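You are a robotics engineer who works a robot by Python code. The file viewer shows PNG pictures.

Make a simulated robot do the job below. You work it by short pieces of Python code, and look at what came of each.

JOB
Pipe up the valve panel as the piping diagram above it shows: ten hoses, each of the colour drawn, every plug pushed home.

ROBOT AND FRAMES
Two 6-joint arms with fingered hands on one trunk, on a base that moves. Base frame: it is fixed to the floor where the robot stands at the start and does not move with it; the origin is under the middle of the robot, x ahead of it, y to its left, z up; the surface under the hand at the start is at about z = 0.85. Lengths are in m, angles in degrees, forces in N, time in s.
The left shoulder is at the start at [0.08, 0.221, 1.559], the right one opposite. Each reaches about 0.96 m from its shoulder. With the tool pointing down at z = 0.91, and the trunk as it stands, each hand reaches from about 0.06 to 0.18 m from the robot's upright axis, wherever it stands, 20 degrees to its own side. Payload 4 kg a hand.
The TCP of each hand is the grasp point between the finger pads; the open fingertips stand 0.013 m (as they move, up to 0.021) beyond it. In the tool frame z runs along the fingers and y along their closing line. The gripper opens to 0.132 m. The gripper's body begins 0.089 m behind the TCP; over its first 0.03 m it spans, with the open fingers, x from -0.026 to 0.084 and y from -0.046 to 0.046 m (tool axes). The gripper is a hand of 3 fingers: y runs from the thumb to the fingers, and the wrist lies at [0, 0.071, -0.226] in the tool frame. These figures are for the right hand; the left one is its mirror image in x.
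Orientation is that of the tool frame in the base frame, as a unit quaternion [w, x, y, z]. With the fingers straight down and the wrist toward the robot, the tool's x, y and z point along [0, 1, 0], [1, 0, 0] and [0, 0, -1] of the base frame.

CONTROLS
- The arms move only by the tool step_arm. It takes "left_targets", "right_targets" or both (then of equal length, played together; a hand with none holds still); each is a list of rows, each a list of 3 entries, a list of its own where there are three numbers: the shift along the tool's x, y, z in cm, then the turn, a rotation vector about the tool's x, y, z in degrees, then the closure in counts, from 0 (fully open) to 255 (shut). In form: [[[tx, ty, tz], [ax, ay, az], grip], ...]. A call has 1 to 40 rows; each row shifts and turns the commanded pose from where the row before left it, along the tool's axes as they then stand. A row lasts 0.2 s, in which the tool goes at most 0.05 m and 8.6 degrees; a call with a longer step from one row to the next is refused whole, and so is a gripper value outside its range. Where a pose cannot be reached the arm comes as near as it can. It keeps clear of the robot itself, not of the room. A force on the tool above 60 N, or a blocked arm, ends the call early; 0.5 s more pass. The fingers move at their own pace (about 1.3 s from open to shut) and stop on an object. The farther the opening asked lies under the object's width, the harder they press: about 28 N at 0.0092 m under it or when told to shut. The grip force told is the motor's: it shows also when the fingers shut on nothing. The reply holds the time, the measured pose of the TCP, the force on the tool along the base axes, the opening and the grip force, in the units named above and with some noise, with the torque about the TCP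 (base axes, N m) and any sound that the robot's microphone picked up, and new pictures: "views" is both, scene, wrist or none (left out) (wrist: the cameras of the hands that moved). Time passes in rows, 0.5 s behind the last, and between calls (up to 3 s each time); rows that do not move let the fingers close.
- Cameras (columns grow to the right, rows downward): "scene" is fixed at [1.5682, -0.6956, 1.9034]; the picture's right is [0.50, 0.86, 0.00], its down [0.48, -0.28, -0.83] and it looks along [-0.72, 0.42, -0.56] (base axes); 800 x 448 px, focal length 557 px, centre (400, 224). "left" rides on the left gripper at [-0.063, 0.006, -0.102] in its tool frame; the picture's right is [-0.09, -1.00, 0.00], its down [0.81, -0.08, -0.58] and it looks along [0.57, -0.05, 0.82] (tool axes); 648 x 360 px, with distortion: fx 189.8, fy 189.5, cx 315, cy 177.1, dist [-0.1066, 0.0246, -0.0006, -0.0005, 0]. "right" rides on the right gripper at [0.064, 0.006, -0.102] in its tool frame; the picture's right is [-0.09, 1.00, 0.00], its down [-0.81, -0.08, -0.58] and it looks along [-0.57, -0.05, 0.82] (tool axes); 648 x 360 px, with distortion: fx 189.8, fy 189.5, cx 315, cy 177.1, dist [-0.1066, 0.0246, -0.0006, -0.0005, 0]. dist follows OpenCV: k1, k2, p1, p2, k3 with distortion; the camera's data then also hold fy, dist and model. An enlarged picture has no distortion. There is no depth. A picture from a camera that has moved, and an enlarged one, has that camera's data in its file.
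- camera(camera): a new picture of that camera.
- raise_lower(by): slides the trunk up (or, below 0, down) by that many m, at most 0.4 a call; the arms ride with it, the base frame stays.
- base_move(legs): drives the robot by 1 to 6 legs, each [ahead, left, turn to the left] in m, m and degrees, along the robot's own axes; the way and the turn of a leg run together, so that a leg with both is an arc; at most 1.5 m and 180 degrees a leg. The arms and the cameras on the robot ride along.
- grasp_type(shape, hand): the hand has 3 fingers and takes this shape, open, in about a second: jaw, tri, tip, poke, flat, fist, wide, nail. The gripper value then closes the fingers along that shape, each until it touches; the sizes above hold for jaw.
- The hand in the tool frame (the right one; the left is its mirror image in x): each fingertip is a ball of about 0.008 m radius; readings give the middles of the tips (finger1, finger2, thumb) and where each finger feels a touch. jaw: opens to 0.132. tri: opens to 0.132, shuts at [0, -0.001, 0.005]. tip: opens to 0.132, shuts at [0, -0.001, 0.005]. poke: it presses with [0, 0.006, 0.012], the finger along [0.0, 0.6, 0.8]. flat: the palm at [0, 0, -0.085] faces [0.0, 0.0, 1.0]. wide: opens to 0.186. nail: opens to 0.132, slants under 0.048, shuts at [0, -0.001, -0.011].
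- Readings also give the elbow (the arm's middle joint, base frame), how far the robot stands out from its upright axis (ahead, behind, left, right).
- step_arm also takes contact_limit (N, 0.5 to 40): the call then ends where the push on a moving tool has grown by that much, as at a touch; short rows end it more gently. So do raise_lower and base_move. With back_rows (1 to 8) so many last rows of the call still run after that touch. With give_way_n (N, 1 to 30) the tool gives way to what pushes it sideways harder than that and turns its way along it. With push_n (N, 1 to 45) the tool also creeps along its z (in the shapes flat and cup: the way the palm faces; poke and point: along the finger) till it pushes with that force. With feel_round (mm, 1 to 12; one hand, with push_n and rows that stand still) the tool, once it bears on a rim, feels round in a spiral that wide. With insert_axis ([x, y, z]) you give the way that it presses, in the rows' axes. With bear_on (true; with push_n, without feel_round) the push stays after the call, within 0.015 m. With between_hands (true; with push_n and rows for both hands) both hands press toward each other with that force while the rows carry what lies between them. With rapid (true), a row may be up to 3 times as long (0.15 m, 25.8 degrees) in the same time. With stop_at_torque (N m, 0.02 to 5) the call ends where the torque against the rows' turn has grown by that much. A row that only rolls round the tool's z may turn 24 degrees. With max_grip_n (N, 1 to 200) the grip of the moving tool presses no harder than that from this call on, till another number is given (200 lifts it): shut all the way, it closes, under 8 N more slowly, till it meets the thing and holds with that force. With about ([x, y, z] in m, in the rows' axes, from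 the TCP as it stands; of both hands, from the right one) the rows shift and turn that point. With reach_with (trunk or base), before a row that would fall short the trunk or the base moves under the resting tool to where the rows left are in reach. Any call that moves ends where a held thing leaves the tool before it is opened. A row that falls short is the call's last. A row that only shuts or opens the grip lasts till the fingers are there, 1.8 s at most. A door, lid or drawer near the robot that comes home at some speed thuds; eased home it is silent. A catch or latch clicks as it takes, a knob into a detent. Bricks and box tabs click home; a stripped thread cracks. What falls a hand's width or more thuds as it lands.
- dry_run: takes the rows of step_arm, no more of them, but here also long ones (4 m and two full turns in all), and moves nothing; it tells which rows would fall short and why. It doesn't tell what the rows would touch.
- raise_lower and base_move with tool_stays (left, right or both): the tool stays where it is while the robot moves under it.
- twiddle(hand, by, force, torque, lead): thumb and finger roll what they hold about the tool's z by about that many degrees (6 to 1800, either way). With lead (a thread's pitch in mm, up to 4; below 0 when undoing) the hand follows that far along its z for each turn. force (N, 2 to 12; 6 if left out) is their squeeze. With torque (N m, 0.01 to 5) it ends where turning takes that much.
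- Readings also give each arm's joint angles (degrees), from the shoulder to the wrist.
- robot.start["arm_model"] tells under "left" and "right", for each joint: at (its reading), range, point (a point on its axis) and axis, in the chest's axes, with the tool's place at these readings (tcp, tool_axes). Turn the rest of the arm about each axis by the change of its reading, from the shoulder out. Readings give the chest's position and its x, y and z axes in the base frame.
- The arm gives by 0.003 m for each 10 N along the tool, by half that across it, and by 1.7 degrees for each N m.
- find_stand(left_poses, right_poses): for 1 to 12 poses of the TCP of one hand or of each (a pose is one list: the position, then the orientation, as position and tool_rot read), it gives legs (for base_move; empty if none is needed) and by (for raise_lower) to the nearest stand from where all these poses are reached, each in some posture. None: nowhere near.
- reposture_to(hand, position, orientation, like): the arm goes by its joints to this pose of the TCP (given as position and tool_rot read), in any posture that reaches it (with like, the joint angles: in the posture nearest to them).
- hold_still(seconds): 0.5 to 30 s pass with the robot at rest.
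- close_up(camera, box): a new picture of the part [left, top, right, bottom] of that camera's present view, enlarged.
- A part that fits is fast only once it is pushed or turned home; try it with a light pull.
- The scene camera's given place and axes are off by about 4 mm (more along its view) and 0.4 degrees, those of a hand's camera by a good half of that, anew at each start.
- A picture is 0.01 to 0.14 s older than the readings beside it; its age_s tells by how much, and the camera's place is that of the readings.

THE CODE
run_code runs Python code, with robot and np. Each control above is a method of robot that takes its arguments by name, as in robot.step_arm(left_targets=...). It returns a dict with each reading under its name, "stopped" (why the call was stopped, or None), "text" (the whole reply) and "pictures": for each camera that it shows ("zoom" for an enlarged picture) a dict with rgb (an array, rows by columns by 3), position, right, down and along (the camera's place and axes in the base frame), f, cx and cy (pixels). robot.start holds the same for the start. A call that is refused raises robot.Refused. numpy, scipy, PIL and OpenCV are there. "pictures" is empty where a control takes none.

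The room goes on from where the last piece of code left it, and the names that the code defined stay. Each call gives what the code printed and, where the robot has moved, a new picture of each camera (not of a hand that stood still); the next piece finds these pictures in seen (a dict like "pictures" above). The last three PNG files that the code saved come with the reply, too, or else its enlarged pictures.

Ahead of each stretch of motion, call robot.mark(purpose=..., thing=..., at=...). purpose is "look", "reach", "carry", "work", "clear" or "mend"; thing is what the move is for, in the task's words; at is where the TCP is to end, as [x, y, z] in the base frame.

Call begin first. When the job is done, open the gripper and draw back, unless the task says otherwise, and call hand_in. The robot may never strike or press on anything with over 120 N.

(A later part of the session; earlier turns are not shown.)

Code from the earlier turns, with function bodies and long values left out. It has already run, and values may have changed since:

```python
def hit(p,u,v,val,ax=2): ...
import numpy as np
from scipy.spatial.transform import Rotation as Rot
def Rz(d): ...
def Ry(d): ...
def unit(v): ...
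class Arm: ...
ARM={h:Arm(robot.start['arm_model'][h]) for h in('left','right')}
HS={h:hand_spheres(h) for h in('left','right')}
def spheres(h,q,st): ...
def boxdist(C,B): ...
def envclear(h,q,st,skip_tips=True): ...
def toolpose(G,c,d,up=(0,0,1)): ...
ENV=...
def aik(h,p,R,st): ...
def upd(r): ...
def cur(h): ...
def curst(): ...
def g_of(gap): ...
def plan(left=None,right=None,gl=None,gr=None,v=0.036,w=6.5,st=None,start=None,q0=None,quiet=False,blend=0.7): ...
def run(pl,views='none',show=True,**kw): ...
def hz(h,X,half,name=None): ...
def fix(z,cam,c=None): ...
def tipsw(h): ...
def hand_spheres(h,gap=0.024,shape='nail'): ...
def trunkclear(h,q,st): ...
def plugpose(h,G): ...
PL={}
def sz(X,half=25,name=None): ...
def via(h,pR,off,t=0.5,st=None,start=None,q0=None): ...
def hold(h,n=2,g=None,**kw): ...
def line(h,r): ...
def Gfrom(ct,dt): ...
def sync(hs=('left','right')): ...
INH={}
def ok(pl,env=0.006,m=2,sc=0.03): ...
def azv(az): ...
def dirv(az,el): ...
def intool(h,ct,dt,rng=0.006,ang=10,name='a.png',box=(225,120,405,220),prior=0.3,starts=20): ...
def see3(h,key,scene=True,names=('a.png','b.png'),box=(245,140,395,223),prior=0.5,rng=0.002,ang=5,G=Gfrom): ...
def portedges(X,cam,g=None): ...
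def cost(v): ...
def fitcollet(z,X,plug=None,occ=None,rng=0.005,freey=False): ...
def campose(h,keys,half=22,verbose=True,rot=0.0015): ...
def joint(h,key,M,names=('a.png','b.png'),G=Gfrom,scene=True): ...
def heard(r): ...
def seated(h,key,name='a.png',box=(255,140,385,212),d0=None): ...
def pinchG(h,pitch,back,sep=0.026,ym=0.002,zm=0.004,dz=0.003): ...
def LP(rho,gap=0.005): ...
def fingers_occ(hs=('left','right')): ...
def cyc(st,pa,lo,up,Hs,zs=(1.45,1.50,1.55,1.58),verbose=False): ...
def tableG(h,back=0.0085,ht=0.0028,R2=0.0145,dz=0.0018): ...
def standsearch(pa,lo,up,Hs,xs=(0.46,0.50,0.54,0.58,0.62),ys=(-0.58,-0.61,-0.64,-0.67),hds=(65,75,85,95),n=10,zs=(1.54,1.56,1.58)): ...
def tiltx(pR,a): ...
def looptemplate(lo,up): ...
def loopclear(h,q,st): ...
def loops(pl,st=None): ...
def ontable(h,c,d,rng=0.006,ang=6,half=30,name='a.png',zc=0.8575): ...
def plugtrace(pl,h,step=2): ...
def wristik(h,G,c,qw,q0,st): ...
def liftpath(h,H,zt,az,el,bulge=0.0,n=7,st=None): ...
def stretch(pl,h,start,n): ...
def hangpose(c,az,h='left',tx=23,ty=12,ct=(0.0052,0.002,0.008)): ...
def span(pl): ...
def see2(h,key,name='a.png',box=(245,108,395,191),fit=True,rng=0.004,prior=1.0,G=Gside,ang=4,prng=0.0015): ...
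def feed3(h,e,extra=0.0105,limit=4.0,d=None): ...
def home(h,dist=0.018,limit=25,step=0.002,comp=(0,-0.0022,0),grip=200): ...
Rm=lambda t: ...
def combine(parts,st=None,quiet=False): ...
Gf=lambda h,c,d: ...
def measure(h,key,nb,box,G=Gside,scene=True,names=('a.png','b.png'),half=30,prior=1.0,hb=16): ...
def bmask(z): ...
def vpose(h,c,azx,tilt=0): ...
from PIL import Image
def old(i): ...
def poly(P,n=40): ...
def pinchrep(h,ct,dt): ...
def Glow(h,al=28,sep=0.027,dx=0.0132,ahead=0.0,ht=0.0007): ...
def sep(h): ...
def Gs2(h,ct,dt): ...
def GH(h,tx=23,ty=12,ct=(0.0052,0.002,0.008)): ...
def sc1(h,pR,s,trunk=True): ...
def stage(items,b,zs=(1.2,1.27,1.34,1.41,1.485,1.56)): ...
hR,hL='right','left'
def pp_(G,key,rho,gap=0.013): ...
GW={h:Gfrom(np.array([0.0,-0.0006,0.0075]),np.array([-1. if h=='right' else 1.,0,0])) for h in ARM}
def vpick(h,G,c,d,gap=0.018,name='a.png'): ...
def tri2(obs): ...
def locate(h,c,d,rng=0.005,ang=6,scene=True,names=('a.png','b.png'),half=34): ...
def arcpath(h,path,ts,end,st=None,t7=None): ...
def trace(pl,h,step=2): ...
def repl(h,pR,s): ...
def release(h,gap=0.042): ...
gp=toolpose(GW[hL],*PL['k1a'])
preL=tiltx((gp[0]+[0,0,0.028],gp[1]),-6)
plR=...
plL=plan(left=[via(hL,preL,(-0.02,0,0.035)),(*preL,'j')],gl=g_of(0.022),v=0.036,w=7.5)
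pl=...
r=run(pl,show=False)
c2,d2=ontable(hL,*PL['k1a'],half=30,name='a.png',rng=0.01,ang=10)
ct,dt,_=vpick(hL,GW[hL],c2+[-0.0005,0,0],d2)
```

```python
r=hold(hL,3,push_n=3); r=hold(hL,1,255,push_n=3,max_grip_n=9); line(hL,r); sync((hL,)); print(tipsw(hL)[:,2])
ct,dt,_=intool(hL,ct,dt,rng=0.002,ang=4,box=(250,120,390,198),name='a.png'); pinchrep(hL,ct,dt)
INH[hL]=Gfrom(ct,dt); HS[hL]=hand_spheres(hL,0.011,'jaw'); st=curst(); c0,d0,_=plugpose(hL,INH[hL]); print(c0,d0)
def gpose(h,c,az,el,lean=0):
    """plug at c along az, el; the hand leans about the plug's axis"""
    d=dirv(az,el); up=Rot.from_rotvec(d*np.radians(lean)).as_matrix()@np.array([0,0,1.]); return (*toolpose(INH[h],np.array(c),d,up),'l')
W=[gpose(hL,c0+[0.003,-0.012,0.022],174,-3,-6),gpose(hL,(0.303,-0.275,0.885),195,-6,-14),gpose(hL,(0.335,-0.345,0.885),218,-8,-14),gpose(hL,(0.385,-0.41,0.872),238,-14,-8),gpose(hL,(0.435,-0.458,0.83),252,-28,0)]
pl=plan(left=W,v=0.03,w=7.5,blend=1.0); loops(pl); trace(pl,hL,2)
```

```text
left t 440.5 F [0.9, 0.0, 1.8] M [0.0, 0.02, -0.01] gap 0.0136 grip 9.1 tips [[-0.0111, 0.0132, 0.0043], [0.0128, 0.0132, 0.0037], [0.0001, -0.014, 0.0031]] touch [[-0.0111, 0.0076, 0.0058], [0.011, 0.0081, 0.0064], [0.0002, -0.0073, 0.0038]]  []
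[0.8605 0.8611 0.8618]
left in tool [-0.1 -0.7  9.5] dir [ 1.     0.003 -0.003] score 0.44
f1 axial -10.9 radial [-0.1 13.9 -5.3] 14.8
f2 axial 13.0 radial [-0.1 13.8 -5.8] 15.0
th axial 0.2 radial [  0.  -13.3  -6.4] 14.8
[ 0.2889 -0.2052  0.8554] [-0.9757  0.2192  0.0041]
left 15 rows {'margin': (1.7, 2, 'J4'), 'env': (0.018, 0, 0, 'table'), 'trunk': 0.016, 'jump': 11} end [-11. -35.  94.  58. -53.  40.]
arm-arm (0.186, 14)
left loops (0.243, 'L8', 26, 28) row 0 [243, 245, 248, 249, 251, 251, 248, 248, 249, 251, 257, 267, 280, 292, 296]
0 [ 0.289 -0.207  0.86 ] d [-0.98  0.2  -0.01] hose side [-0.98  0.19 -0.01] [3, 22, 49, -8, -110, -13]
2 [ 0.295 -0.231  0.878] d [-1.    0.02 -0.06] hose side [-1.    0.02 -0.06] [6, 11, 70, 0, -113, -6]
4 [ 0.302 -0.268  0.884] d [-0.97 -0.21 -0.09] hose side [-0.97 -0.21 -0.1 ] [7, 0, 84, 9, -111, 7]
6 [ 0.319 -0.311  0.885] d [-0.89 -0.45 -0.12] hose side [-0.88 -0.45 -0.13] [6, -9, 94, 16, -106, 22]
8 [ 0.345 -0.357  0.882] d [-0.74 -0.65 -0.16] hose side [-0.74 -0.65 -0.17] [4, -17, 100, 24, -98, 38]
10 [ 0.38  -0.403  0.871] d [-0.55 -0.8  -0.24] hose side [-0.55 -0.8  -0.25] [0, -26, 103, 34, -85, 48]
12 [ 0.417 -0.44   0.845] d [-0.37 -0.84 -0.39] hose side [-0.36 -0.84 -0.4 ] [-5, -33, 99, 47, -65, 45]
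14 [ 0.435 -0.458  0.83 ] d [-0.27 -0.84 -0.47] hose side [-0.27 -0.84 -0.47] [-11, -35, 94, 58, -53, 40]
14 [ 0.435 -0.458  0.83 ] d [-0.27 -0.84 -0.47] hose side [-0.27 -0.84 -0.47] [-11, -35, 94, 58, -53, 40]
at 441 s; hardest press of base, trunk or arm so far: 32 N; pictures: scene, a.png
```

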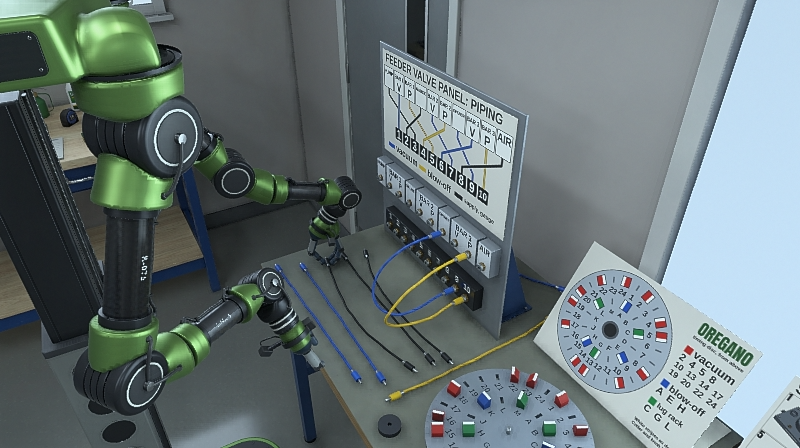

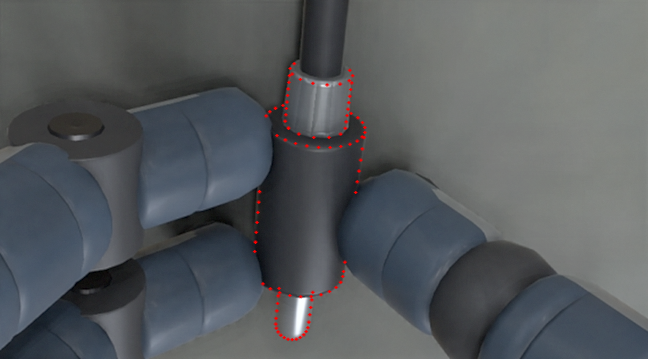

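```python
ok(pl,m=1); robot.mark(purpose='carry',thing='black hose plug, hung over the front edge for a firm grip',at=pl['end'][hL][0].tolist())
r=run(pl,show=False); line(hL,r); sync(); p,R=cur(hL)
z=sz(np.array([0.5,-0.3,0.86]),80,'a.png')
```

```text
left t 444.1 F [-0.2, 0.7, -1.0] M [-0.01, -0.01, -0.01] gap 0.0137 grip 8.9 tips [[-0.0111, 0.0132, 0.0043], [0.0128, 0.0132, 0.0037], [0.0001, -0.014, 0.0031]] touch [[-0.0113, 0.0069, 0.0042], [0.011, 0.0057, 0.0042], [0.0, -0.007, 0.0035]]  []
at 444 s; hardest press of base, trunk or arm so far: 32 N; pictures: scene, left, a.png
```

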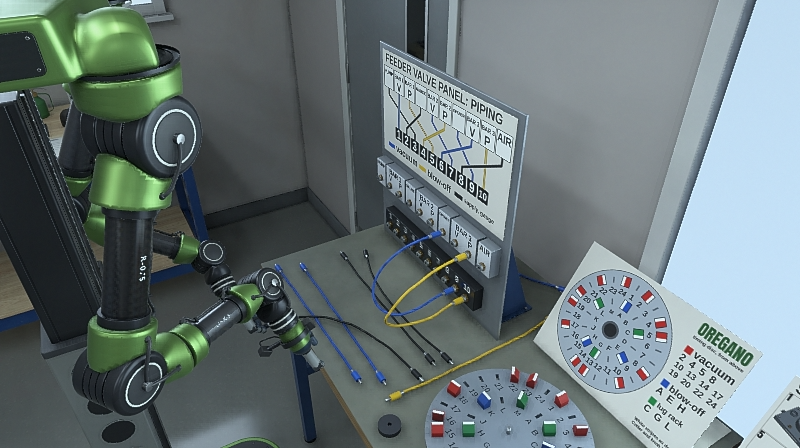

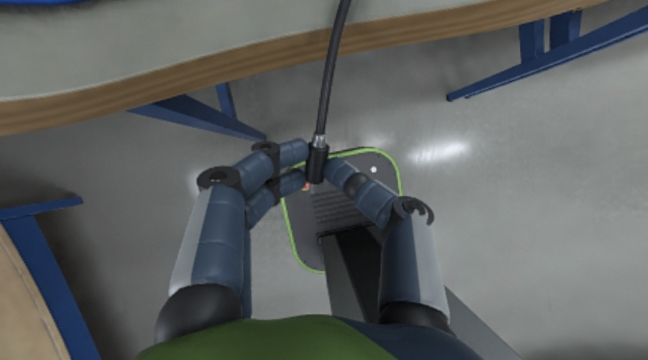

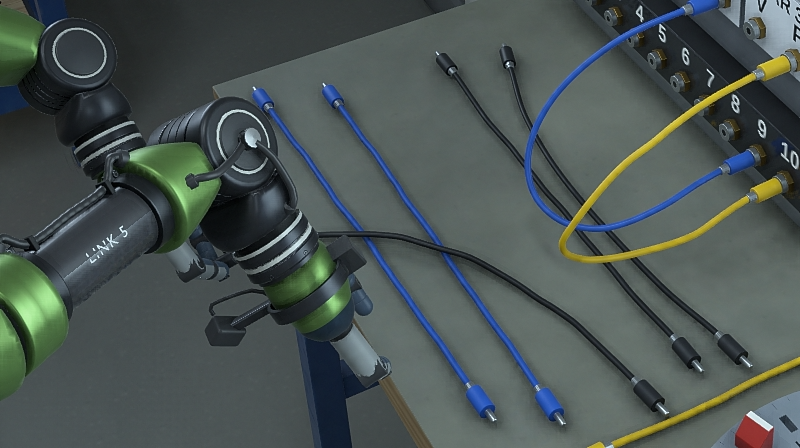

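```python
r=hold(hL,2,g_of(0.034)); line(hL,r); sync(); c0,d0,_=plugpose(hL,INH[hL])
P=robot.camera(camera=hL)['pictures'][hL]; Image.fromarray(P['rgb']).resize((1296,720),Image.LANCZOS).save('a.png'); z=hz(hR,c0,45,'b.png')
```

```text
left t 445.4 F [-0.04, 0.02, 0.0] M [-0.02, 0.05, 0.01] gap 0.0317 grip 0.1 tips [[-0.0116, 0.0257, 0.0046], [0.0128, 0.0234, 0.0057], [0.0005, -0.0262, 0.0032]] touch None  []
at 447 s; hardest press of base, trunk or arm so far: 32 N; pictures: scene, left, a.png, b.png
```

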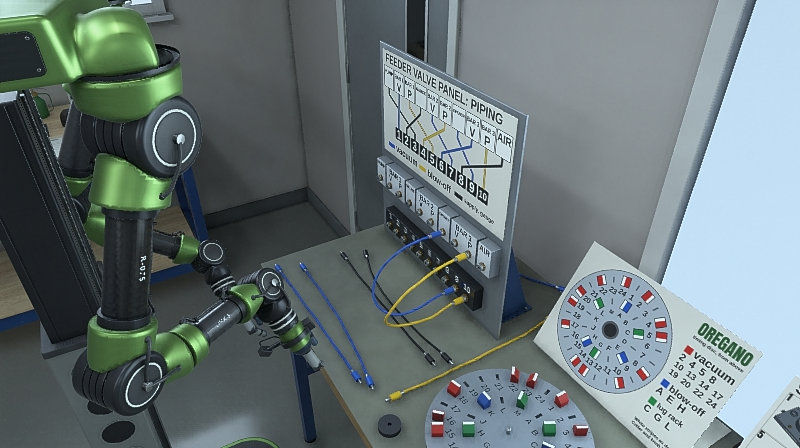

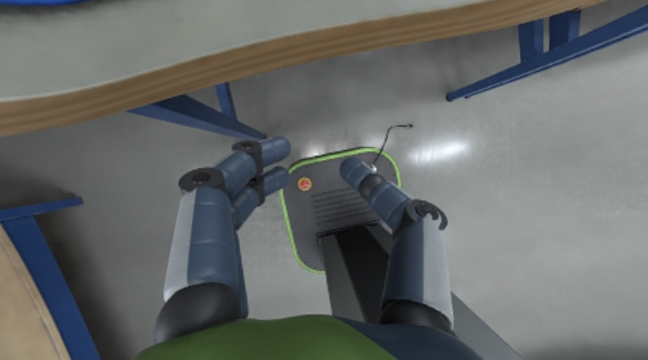

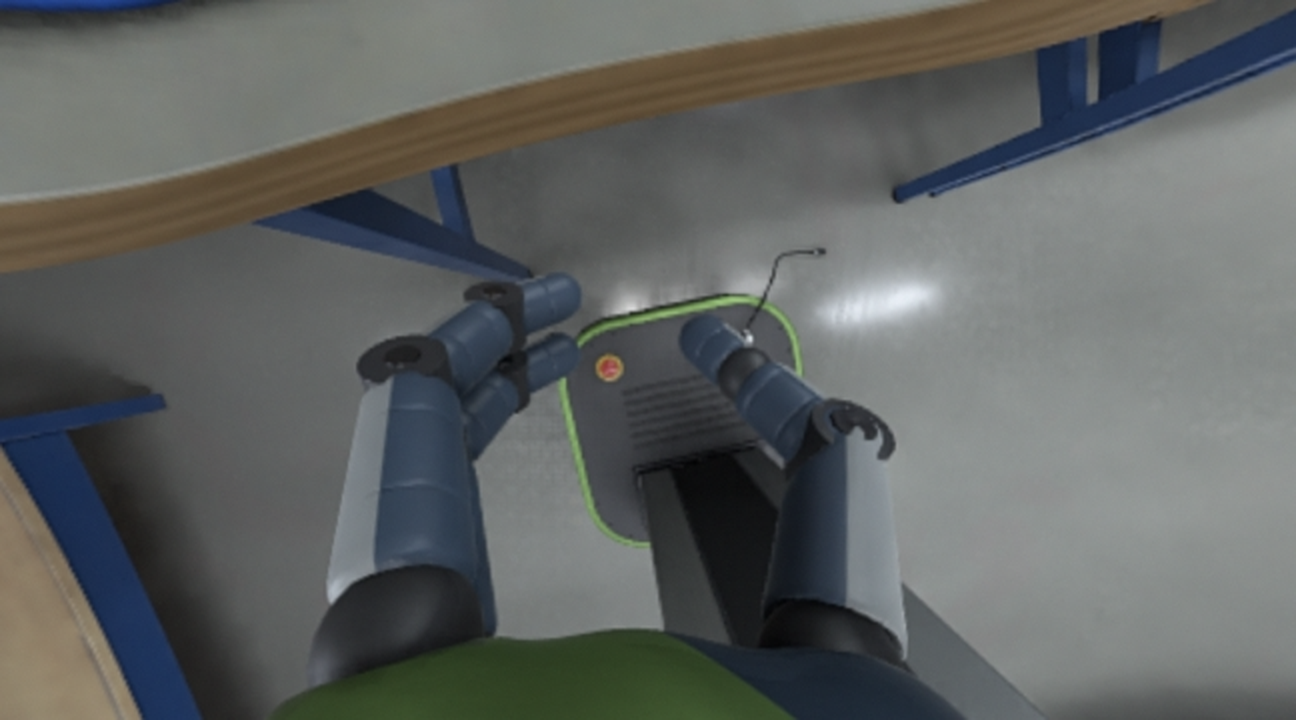

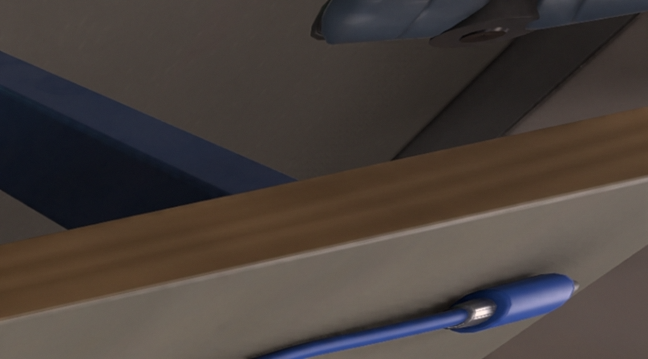

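```python
print([l for l in r['text'].split('\n') if not l.startswith(('left_','right_'))])
ZK=fix(robot.close_up(camera=hL,box=[330,110,450,177])['pictures']['zoom'],hL); Image.fromarray(ZK['rgb']).save('a.png')
P=robot.camera(camera=hR)['pictures'][hR]; Image.fromarray(P['rgb']).resize((1296,720),Image.LANCZOS).save('b.png')
z=sz(np.array([0.5,-0.25,0.86]),90,'c.png')
print({k:v for k,v in robot.start.items() if k not in('pictures','text','arm_model') and not k.startswith(('left','right'))})
```

```text
['clock: 445.4', "left joints allow a turn about the tool's z of: [300.0, -30.0]", 'trunk travel left (down, up): [-0.825, 0.015]', 'robot x, y, heading: [0.5295, -0.7084, 88.5]', 'stands out: [0.332, 0.29, 0.322, 0.392]', 'chest position: [0.5314, -0.7114, 1.5732]', 'chest axes: [[0.0284, 0.9996, 0.0], [-0.9996, 0.0284, 0.0001], [0.0001, 0.0, 1.0]]', 'hardest press of base, trunk or arm so far: 32 N', 'stops so far: 1, the hardest at 63 N']
{'stopped': None, 'clock': 0.0, 'trunk travel left (down, up)': [-0.811, 0.029], 'robot x, y, heading': [0.0007, -0.0002, -0.2], 'stands out': [0.726, 0.29, 0.293, 0.293], 'chest position': [0.0064, -0.0003, 1.5586], 'chest axes': [[1.0, 0.0, -0.0036], [0.0, 1.0, 0.0], [0.0036, 0.0, 1.0]]}
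at 447 s; hardest press of base, trunk or arm so far: 32 N; pictures: a.png, b.png, c.png
```

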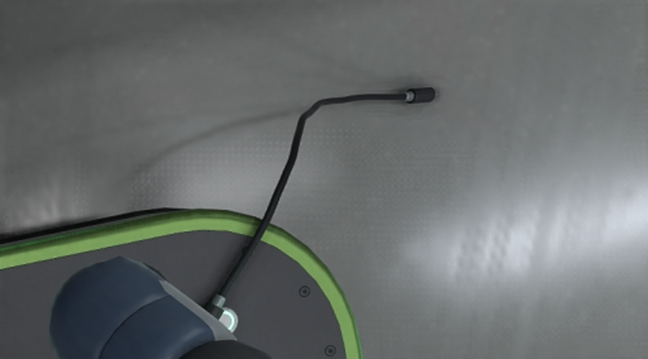

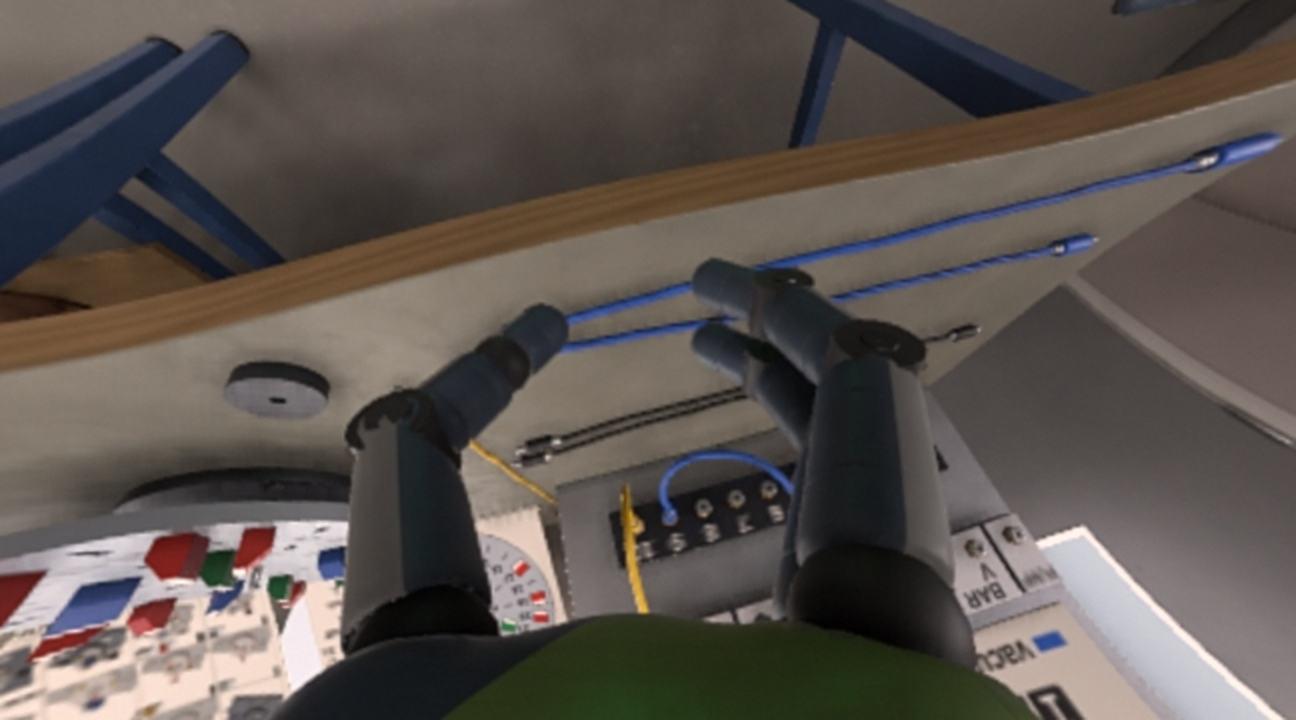

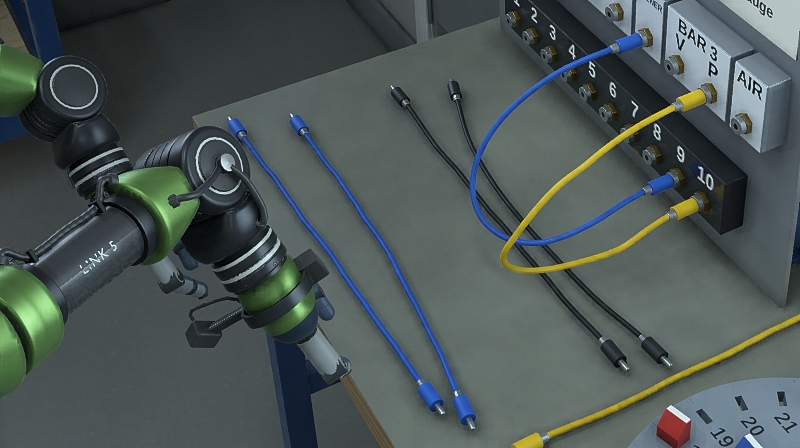

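```python
st=curst(); print(st); P=fix(robot.camera(camera=hL)['pictures'][hL],hL)
def body(X,st=None):
    st=st or curst(); return Rz(st[2]).T@(np.array(X)-[st[0],st[1],0])
for zb in(0.15,0.2,0.25,0.3,0.35):
    print(zb,[body(hit(P,u,v,zb,2)).round(3)[:2].tolist() for u,v in((310,158),(350,150),(283,195),(399,178),(304,184),(320,235),(365,226))])
print('floor plug',hit(ZK,421,95,0.0075,2),hit(ZK,370,97,0.003,2),hit(ZK,320,103,0.003,2),hit(ZK,302,120,0.003,2))
for zb in(0.2,0.25,0.3): print(zb,'edge',hit(ZK,262,228,zb,2),'ferrule',hit(ZK,219,300,zb,2))
a=ARM[hR]; print('links',np.linalg.norm(a.p[2]-a.p[1]),np.linalg.norm(a.p[4]-a.p[2]),a.p[0],a.p[1]); t=old(13); print(t[t.index('def spheres'):][:2600])
```

```text
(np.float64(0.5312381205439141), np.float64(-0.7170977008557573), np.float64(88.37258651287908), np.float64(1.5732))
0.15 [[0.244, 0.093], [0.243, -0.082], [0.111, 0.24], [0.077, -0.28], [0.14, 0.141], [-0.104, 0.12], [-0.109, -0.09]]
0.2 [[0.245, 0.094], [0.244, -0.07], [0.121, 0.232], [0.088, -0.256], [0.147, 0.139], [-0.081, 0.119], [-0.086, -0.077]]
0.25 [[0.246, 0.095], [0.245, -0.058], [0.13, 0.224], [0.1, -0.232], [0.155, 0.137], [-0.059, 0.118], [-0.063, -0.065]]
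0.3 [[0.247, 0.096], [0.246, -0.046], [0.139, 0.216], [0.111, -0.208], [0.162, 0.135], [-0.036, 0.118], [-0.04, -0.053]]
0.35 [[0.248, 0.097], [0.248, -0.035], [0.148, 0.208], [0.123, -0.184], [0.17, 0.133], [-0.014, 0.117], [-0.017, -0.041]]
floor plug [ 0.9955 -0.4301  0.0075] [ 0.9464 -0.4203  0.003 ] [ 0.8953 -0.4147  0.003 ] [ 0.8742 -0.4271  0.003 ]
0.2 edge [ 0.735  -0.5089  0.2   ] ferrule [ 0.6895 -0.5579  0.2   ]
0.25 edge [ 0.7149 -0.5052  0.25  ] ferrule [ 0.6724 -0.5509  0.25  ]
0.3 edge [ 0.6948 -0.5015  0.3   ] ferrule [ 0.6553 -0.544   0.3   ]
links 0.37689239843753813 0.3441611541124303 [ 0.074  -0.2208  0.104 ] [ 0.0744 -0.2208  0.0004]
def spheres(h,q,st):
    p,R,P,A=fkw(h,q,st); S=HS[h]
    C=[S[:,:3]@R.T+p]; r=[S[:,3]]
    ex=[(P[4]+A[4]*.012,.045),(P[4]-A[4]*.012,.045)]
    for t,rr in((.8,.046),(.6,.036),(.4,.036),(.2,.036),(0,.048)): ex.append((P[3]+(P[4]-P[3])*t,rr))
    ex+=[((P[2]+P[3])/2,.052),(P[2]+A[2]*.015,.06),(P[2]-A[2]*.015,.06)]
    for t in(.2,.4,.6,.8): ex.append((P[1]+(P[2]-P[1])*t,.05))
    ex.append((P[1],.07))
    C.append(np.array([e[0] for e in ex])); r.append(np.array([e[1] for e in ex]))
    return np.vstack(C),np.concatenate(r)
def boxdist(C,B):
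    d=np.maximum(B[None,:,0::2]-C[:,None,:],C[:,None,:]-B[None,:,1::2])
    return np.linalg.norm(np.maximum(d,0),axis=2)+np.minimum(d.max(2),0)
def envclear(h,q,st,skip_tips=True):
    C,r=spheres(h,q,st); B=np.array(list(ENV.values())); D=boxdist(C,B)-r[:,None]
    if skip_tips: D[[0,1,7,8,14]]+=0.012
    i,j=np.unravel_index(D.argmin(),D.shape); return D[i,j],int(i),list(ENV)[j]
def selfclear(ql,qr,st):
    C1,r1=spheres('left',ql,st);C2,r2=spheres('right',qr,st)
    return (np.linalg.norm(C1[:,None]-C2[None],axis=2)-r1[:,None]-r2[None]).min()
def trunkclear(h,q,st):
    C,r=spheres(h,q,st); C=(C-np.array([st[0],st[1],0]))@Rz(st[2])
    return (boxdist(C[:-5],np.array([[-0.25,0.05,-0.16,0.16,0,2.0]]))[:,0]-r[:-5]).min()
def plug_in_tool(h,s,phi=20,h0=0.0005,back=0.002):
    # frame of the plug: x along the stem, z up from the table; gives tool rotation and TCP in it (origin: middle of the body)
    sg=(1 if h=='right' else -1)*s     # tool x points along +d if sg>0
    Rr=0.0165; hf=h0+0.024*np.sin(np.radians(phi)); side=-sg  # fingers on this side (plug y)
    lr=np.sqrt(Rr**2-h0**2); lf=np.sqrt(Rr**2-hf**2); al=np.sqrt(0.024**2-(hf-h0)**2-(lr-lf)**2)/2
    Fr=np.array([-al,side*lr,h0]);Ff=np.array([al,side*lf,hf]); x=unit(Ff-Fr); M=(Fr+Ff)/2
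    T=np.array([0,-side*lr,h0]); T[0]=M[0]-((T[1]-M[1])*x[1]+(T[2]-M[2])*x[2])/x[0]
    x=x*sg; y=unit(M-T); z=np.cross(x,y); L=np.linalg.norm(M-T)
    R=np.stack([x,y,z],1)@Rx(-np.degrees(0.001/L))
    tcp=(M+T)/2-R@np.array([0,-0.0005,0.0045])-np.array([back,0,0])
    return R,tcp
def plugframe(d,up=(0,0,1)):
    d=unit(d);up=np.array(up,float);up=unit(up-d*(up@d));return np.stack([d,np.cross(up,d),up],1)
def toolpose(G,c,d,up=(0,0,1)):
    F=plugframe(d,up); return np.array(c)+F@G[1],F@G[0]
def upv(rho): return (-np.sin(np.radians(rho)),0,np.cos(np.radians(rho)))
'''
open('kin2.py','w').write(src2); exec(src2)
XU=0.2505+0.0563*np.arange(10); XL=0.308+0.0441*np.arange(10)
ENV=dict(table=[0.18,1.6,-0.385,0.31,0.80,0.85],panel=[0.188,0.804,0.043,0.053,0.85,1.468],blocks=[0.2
at 447 s; hardest press of base, trunk or arm so far: 32 N; pictures: none, as the robot has not moved
```

```python
def baseclear(h,q,st):
    C,r=spheres(h,q,st); Cb=(C-np.array([st[0],st[1],0]))@Rz(st[2])
    d=boxdist(Cb,np.array([[-0.20,0.20,-0.16,0.16,-1,0.14]]))[:,0]
    dx=np.maximum(np.abs(Cb[:,0])-0.19,0); dy=np.maximum(np.abs(Cb[:,1])-0.15,0); dr=np.hypot(dx,dy)-0.10; dzz=Cb[:,2]-0.235
    d=np.hypot(np.maximum(dr,0),np.maximum(dzz,0))+np.minimum(np.maximum(dr,dzz),0)
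    return round(float((d-r).min()),3),round(float((C[:,2]-r).min()),3)
ENV['apron']=[0.22,1.55,-0.355,0.28,0.74,0.80]
Q=np.array([0.785,-0.475,0.14]); hd=unit([0.53,0.27,-0.80]); e1=unit([-0.45,0.89,0]); e1=unit(e1-hd*(e1@hd)); e2=np.cross(hd,e1); e2*=-np.sign(e2[2]); print(e1,e2)
HS[hR]=hand_spheres(hR,0.04,'jaw'); out=[]
for zt in(0.8,0.87,0.94,1.0):
  s=(*st[:3],zt)
  for a_ in range(-30,181,15):
    for sx in(1,-1):
      for sk in(-25,0,25):
        z=e1*np.cos(np.radians(a_))+e2*np.sin(np.radians(a_)); R_=np.stack([sx*hd,np.cross(z,sx*hd),z],1)@Ry(sk); p_=Q
        q=aik(hR,p_,R_,s)
        if not q: continue
        v=sc1(hR,(p_,R_),s); bc=baseclear(hR,q[0],s); e=envclear(hR,q[0],s)
        if v>8 and min(bc)>0.015 and e[0]>0.03: out.append((round(v),zt,a_,sx,sk,bc,round(e[0],3),np.round(q[0]).astype(int).tolist(),R_[:,2].round(2).tolist()))
for o in sorted(out,key=lambda t:-t[0])[:14]: print(o)
print([o for o in sorted(out,key=lambda t:-t[0]) if o[4]==0][:8])
```

```text
[-0.4522  0.8919  0.0015] [-0.7162 -0.3621 -0.5967]
[]
at 447 s; hardest press of base, trunk or arm so far: 32 N; pictures: none, as the robot has not moved
```

```python
out=[]
for zt in(0.76,0.82,0.88,0.94,1.0,1.05):
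  s=(*st[:3],zt)
  for a_ in range(-30,181,15):
    for sx in(1,-1):
      for sk in(-40,-20,0,20,40):
        z=e1*np.cos(np.radians(a_))+e2*np.sin(np.radians(a_)); R_=np.stack([sx*hd,np.cross(z,sx*hd),z],1)@Ry(sk); p_=Q
        q=aik(hR,p_,R_,s)
        if not q: continue
        v=sc1(hR,(p_,R_),s); bc=baseclear(hR,q[0],s); e=envclear(hR,q[0],s)
        out.append((round(min(v,(min(bc)+0.01)*500,e[0]*500)),round(v),zt,a_,sx,sk,bc,round(e[0],3),e[2],np.round(q[0]).astype(int).tolist(),R_[:,2].round(2).tolist()))
for o in sorted(out,key=lambda t:(-t[0],-t[1]))[:16]: print(o)
```

```text
(6, 19, 0.88, 105, 1, 0, (0.001, 0.124), np.float64(0.19), 'table', [38, 3, 52, 43, -96, 114], [-0.57, -0.58, -0.58])
(6, 10, 0.82, 105, 1, 0, (0.001, 0.124), np.float64(0.188), 'table', [38, -3, 72, 45, -105, 123], [-0.57, -0.58, -0.58])
(5, 28, 0.94, 105, 1, 20, (0.0, 0.124), np.float64(0.204), 'table', [34, -4, 59, 40, -79, 104], [-0.36, -0.45, -0.82])
(5, 23, 1.0, 75, -1, -40, (-0.0, 0.124), np.float64(0.208), 'table', [17, -6, 54, -8, -81, -37], [-0.28, 0.08, -0.96])
(5, 13, 1.0, 105, 1, 40, (0.0, 0.124), np.float64(0.218), 'table', [27, -10, 58, 43, -55, 91], [-0.1, -0.27, -0.96])
(5, 13, 1.05, 105, 1, 40, (0.0, 0.124), np.float64(0.179), 'table', [27, 2, 30, 53, -44, 76], [-0.1, -0.27, -0.96])
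(5, 12, 0.88, 105, 1, 20, (0.0, 0.124), np.float64(0.19), 'table', [34, -11, 78, 39, -88, 111], [-0.36, -0.45, -0.82])
(5, 8, 0.82, 105, 1, -20, (-0.0, 0.086), np.float64(0.188), 'table', [41, 12, 38, 48, -107, 123], [-0.72, -0.64, -0.27])
(5, 8, 1.0, 105, 1, 20, (-0.0, 0.124), np.float64(0.159), 'table', [34, 10, 25, 45, -64, 90], [-0.36, -0.45, -0.82])
(5, 6, 0.94, 75, -1, -40, (0.0, 0.124), np.float64(0.204), 'table', [17, -13, 74, -8, -94, -38], [-0.28, 0.08, -0.96])
(4, 28, 1.0, 90, -1, -40, (-0.002, 0.124), np.float64(0.186), 'table', [8, 0, 45, -14, -86, -36], [-0.21, -0.1, -0.97])
(4, 23, 1.0, 120, 1, 40, (-0.003, 0.12), np.float64(0.208), 'table', [17, -6, 54, 32, -58, 98], [0.04, -0.41, -0.91])
(4, 17, 0.94, 75, -1, -20, (-0.002, 0.124), np.float64(0.201), 'table', [29, -2, 57, -5, -98, -59], [-0.58, -0.02, -0.82])
(4, 16, 0.94, 90, -1, -40, (-0.002, 0.124), np.float64(0.204), 'table', [8, -9, 69, -14, -99, -39], [-0.21, -0.1, -0.97])
(4, 14, 0.94, 90, -1, -20, (-0.002, 0.121), np.float64(0.186), 'table', [19, 3, 49, -11, -101, -57], [-0.49, -0.25, -0.84])
(4, 7, 0.82, 90, 1, -20, (-0.002, 0.087), np.float64(0.188), 'table', [50, 8, 42, 55, -108, 119], [-0.85, -0.43, -0.29])
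at 447 s; hardest press of base, trunk or arm so far: 32 N; pictures: none, as the robot has not moved
```

```python
sync(); st=curst(); ZT=1.0; dz=ZT-st[3]; s2=(*st[:3],ZT)
z=e1*np.cos(np.radians(85))+e2*np.sin(np.radians(85)); Rg=np.stack([-hd,np.cross(z,-hd),z],1)@Ry(-40); print(Rg.round(2))
HS[hL]=hand_spheres(hL,0.034,'jaw')
def descent(qs,st,z1,n=24):
    for h,q in qs.items():
        c=[(envclear(h,q,(*st[:3],z)),z) for z in np.linspace(st[3],z1,n)]; w=min(c,key=lambda t:t[0][0]); print(h,np.round(q).astype(int).tolist(),'worst',round(w[0][0],3),w[0][1:],round(w[1],2),'base',baseclear(h,q,(*st[:3],z1)),'trunk',round(trunkclear(h,q,st),3))
tR=(np.array([0.83,-0.54,0.31-dz]),Rg); qR=aik(hR,*tR,st)[0]
pL,RL_=cur(hL); tL=(np.array([0.43,-0.49,0.47-dz]),RL_); qL=aik(hL,*tL,st)[0]
descent({hR:qR,hL:qL},st,ZT)
for c_ in((0.40,-0.50,0.45),(0.42,-0.52,0.42)):
  for az in(200,225):
    tL=toolpose(GW[hL],np.array(c_)-[0,0,dz],dirv(az,-20)); qL=aik(hL,*tL,st)[0]; descent({hL:qL},st,ZT)
```

```text
[[-0.89 -0.39 -0.23]
 [-0.39  0.92 -0.04]
 [ 0.23  0.05 -0.97]]
right [28, -25, 102, -23, -109, -59] worst 0.031 (29, 'table') 1.3 base (0.069, 0.296) trunk -0.034
left [-14, -52, 136, 46, -66, 64] worst 0.077 (26, 'table') 1.25 base (0.217, 0.452) trunk 0.078
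left [6, -33, 130, 33, -129, 23] worst 0.03 (29, 'table') 1.17 base (0.205, 0.44) trunk 0.004
left [10, -41, 133, 40, -113, 38] worst 0.075 (28, 'table') 1.15 base (0.205, 0.44) trunk -0.018
left [-1, -36, 127, 34, -119, 25] worst 0.05 (29, 'table') 1.2 base (0.175, 0.41) trunk 0.025
left [1, -44, 129, 41, -102, 41] worst 0.095 (26, 'table') 1.27 base (0.175, 0.41) trunk 0.015
at 447 s; hardest press of base, trunk or arm so far: 32 N; pictures: none, as the robot has not moved
```

```python
out=[]
for x in(0.72,0.76,0.80):
  for y in(-0.47,-0.50,-0.53):
    for zq_ in(0.29,0.33):
      for az in(30,45,60,75):
        for tl in(0,10,20):
            xx=-azv(az); zz=unit(np.array([0,0,-1.])+np.tan(np.radians(tl))*azv(az)); xx=unit(xx-zz*(xx@zz)); R_=np.stack([xx,np.cross(zz,xx),zz],1); p_=np.array([x,y,zq_-dz])
            q=aik(hR,p_,R_,st)
            if not q: continue
            q=q[0]; w=min(envclear(hR,q,(*st[:3],z))[0] for z in np.linspace(st[3],ZT,16))
            out.append((round(min(w*400,sc1(hR,(p_,R_),st),baseclear(hR,q,s2)[0]*400)),x,y,zq_,az,tl,round(w,3),round(trunkclear(hR,q,st),3),np.round(q).astype(int).tolist(),(p_,R_)))
out.sort(key=lambda t:-t[0])
for o in out[:12]: print(o[:-1])
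```

```text
(22, 0.8, -0.47, 0.33, 75, 10, np.float64(0.056), np.float64(0.061), [-13, -32, 110, -39, -90, -55])
(22, 0.8, -0.47, 0.33, 75, 20, np.float64(0.061), np.float64(0.083), [-21, -36, 110, -43, -86, -40])
(21, 0.8, -0.5, 0.33, 75, 20, np.float64(0.091), np.float64(0.086), [-27, -40, 111, -41, -88, -34])
(20, 0.8, -0.5, 0.33, 75, 10, np.float64(0.085), np.float64(0.075), [-16, -37, 112, -39, -90, -52])
(20, 0.8, -0.53, 0.33, 75, 0, np.float64(0.078), np.float64(0.058), [-11, -36, 112, -36, -94, -62])
(20, 0.8, -0.53, 0.33, 75, 20, np.float64(0.121), np.float64(0.083), [-38, -44, 112, -38, -92, -25])
(19, 0.8, -0.5, 0.33, 75, 0, np.float64(0.049), np.float64(0.048), [-9, -32, 110, -36, -95, -65])
(19, 0.8, -0.53, 0.33, 75, 10, np.float64(0.114), np.float64(0.082), [-21, -41, 113, -37, -91, -47])
(18, 0.76, -0.47, 0.33, 75, 20, np.float64(0.061), np.float64(0.09), [-36, -34, 109, -38, -97, -30])
(17, 0.76, -0.5, 0.29, 75, 0, np.float64(0.046), np.float64(0.072), [-23, -28, 101, -32, -98, -51])
(17, 0.76, -0.53, 0.29, 75, 0, np.float64(0.075), np.float64(0.082), [-27, -32, 103, -30, -98, -47])
(17, 0.8, -0.47, 0.33, 60, 20, np.float64(0.053), np.float64(0.076), [-22, -33, 108, -38, -98, -30])
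at 447 s; hardest press of base, trunk or arm so far: 32 N; pictures: none, as the robot has not moved
```

```python
tR=[o for o in out if o[1:6]==(0.8,-0.5,0.33,75,0)][0][-1]; tL=(np.array([0.43,-0.49,0.47-dz]),RL_)
pl=plan(right=[(*tR,'l')],left=[(*tL,'l')],gr=g_of(0.04),v=0.036,w=7); ok(pl)
robot.mark(purpose='mend',thing='black hose fallen across the base',at=[0.785,-0.475,0.15])
r=run(pl,show=False); r=upd(robot.raise_lower(by=-0.3)); r=upd(robot.raise_lower(by=ZT-curst()[3])); line(hR,r); sync(); print(curst())
for h,n_ in((hR,'a.png'),(hL,'b.png')):
    P=robot.camera(camera=h)['pictures'][h]; Image.fromarray(P['rgb']).resize((1296,720),Image.LANCZOS).save(n_)
```

```text
left 8 rows {'margin': (10.5, 7, 'J2'), 'env': (0.062, 0, 9, 'table'), 'trunk': 0.059, 'jump': 8} end [-14. -52. 136.  46. -66.  64.]
right 8 rows {'margin': (19.7, 7, 'J4'), 'env': (0.076, 0, 14, 'table'), 'trunk': 0.048, 'jump': 5} end [ -9. -32. 110. -36. -95. -65.]
arm-arm (0.184, 0)
right t 457.9 F [0.1, -0.3, -0.6] M [-0.03, -0.02, 0.02] gap 0.0397 grip 0.1 tips [[0.0113, 0.027, 0.0055], [-0.0117, 0.0268, 0.0051], [0.0003, -0.0289, 0.0044]] touch None  []
(np.float64(0.5299381205439141), np.float64(-0.7188977008557572), np.float64(88.37258651287908), np.float64(0.9987))
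at 458 s; hardest press of base, trunk or arm so far: 32 N; pictures: scene, right, left, a.png, b.png
```

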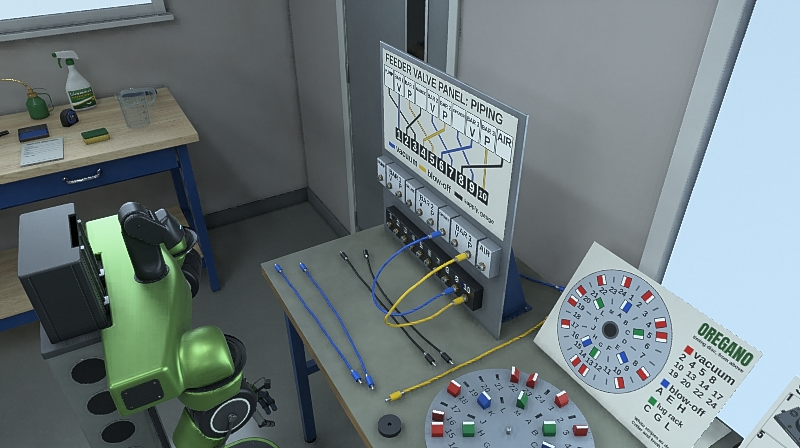

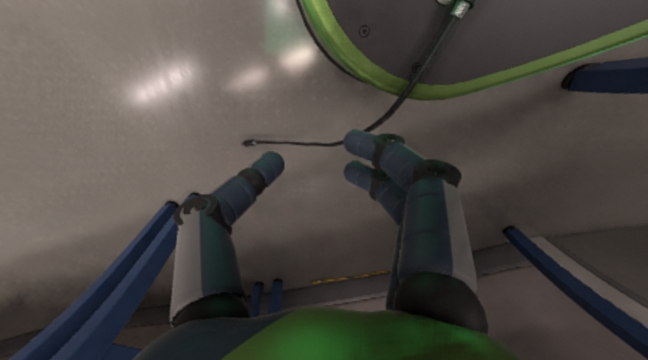

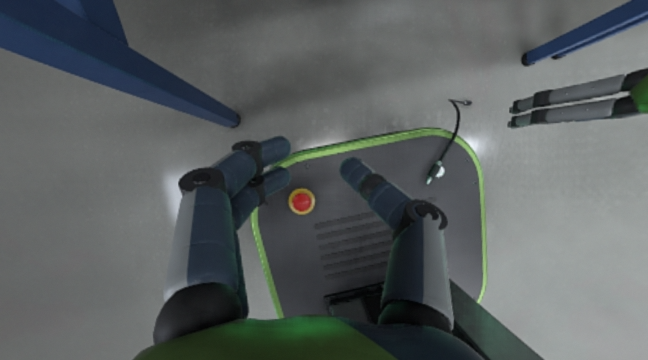

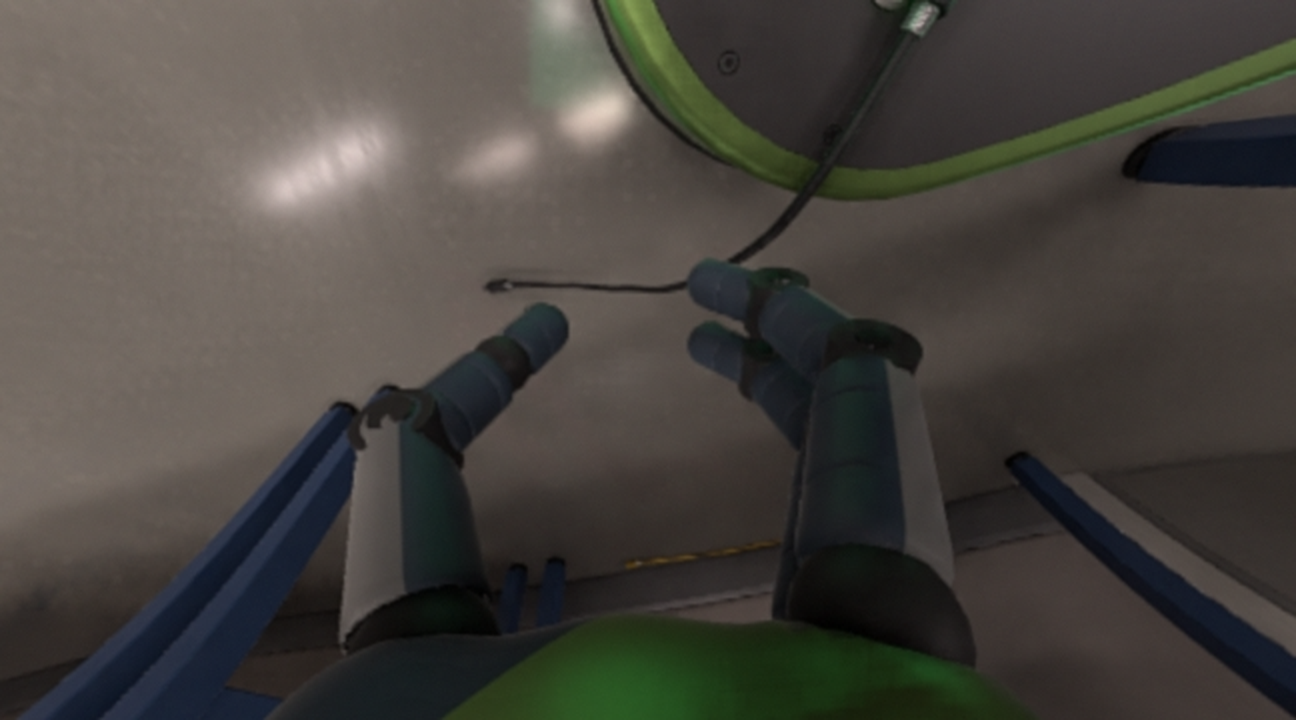

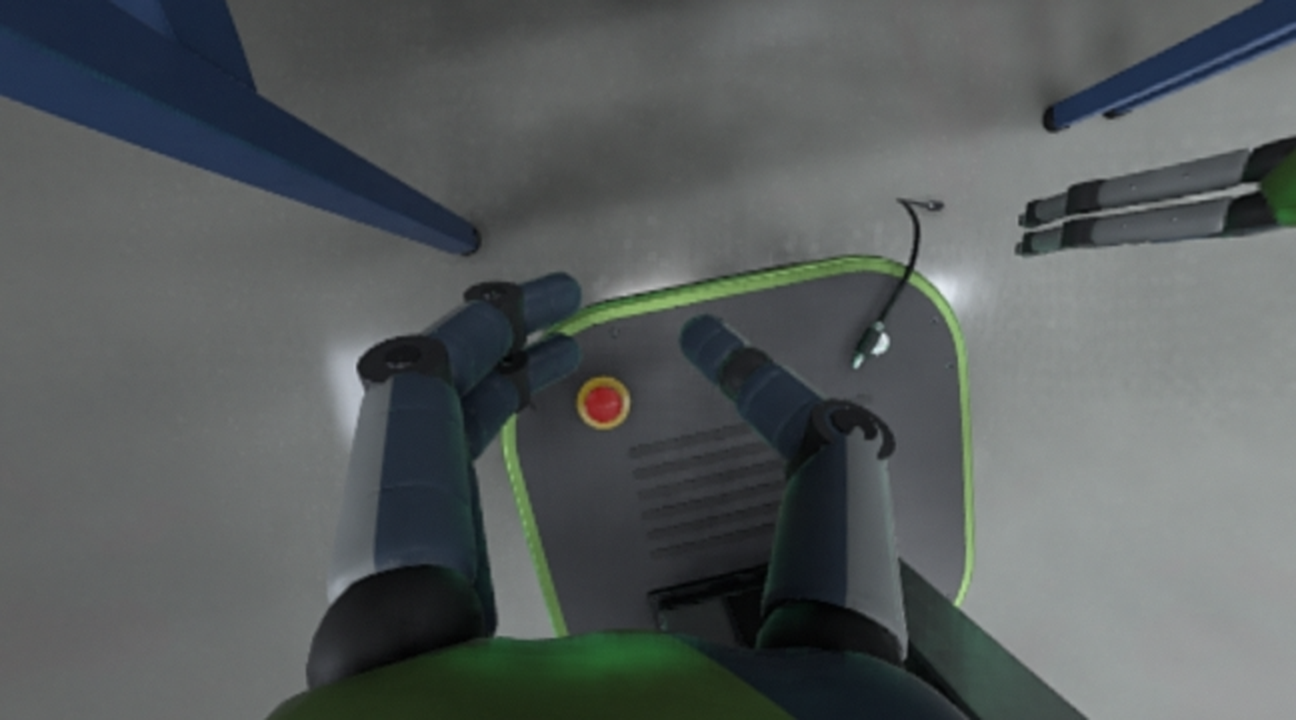

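```python
ZR=fix(robot.close_up(camera=hR,box=[230,0,530,167])['pictures']['zoom'],hR); ZL=fix(robot.close_up(camera=hL,box=[355,85,555,196])['pictures']['zoom'],hL)
ZY2=fix(robot.close_up(camera=hR,box=[280,245,420,323])['pictures']['zoom'],hR)
def big(z,name,g=0.7,k=2): Image.fromarray((255*(z['rgb']/255.)**g).astype(np.uint8)).resize((z['rgb'].shape[1]*k,z['rgb'].shape[0]*k),Image.LANCZOS).save(name)
big(ZR,'a.png'); big(ZL,'b.png'); big(ZY2,'c.png')
```

```text
at 458 s; hardest press of base, trunk or arm so far: 32 N; pictures: a.png, b.png, c.png
```

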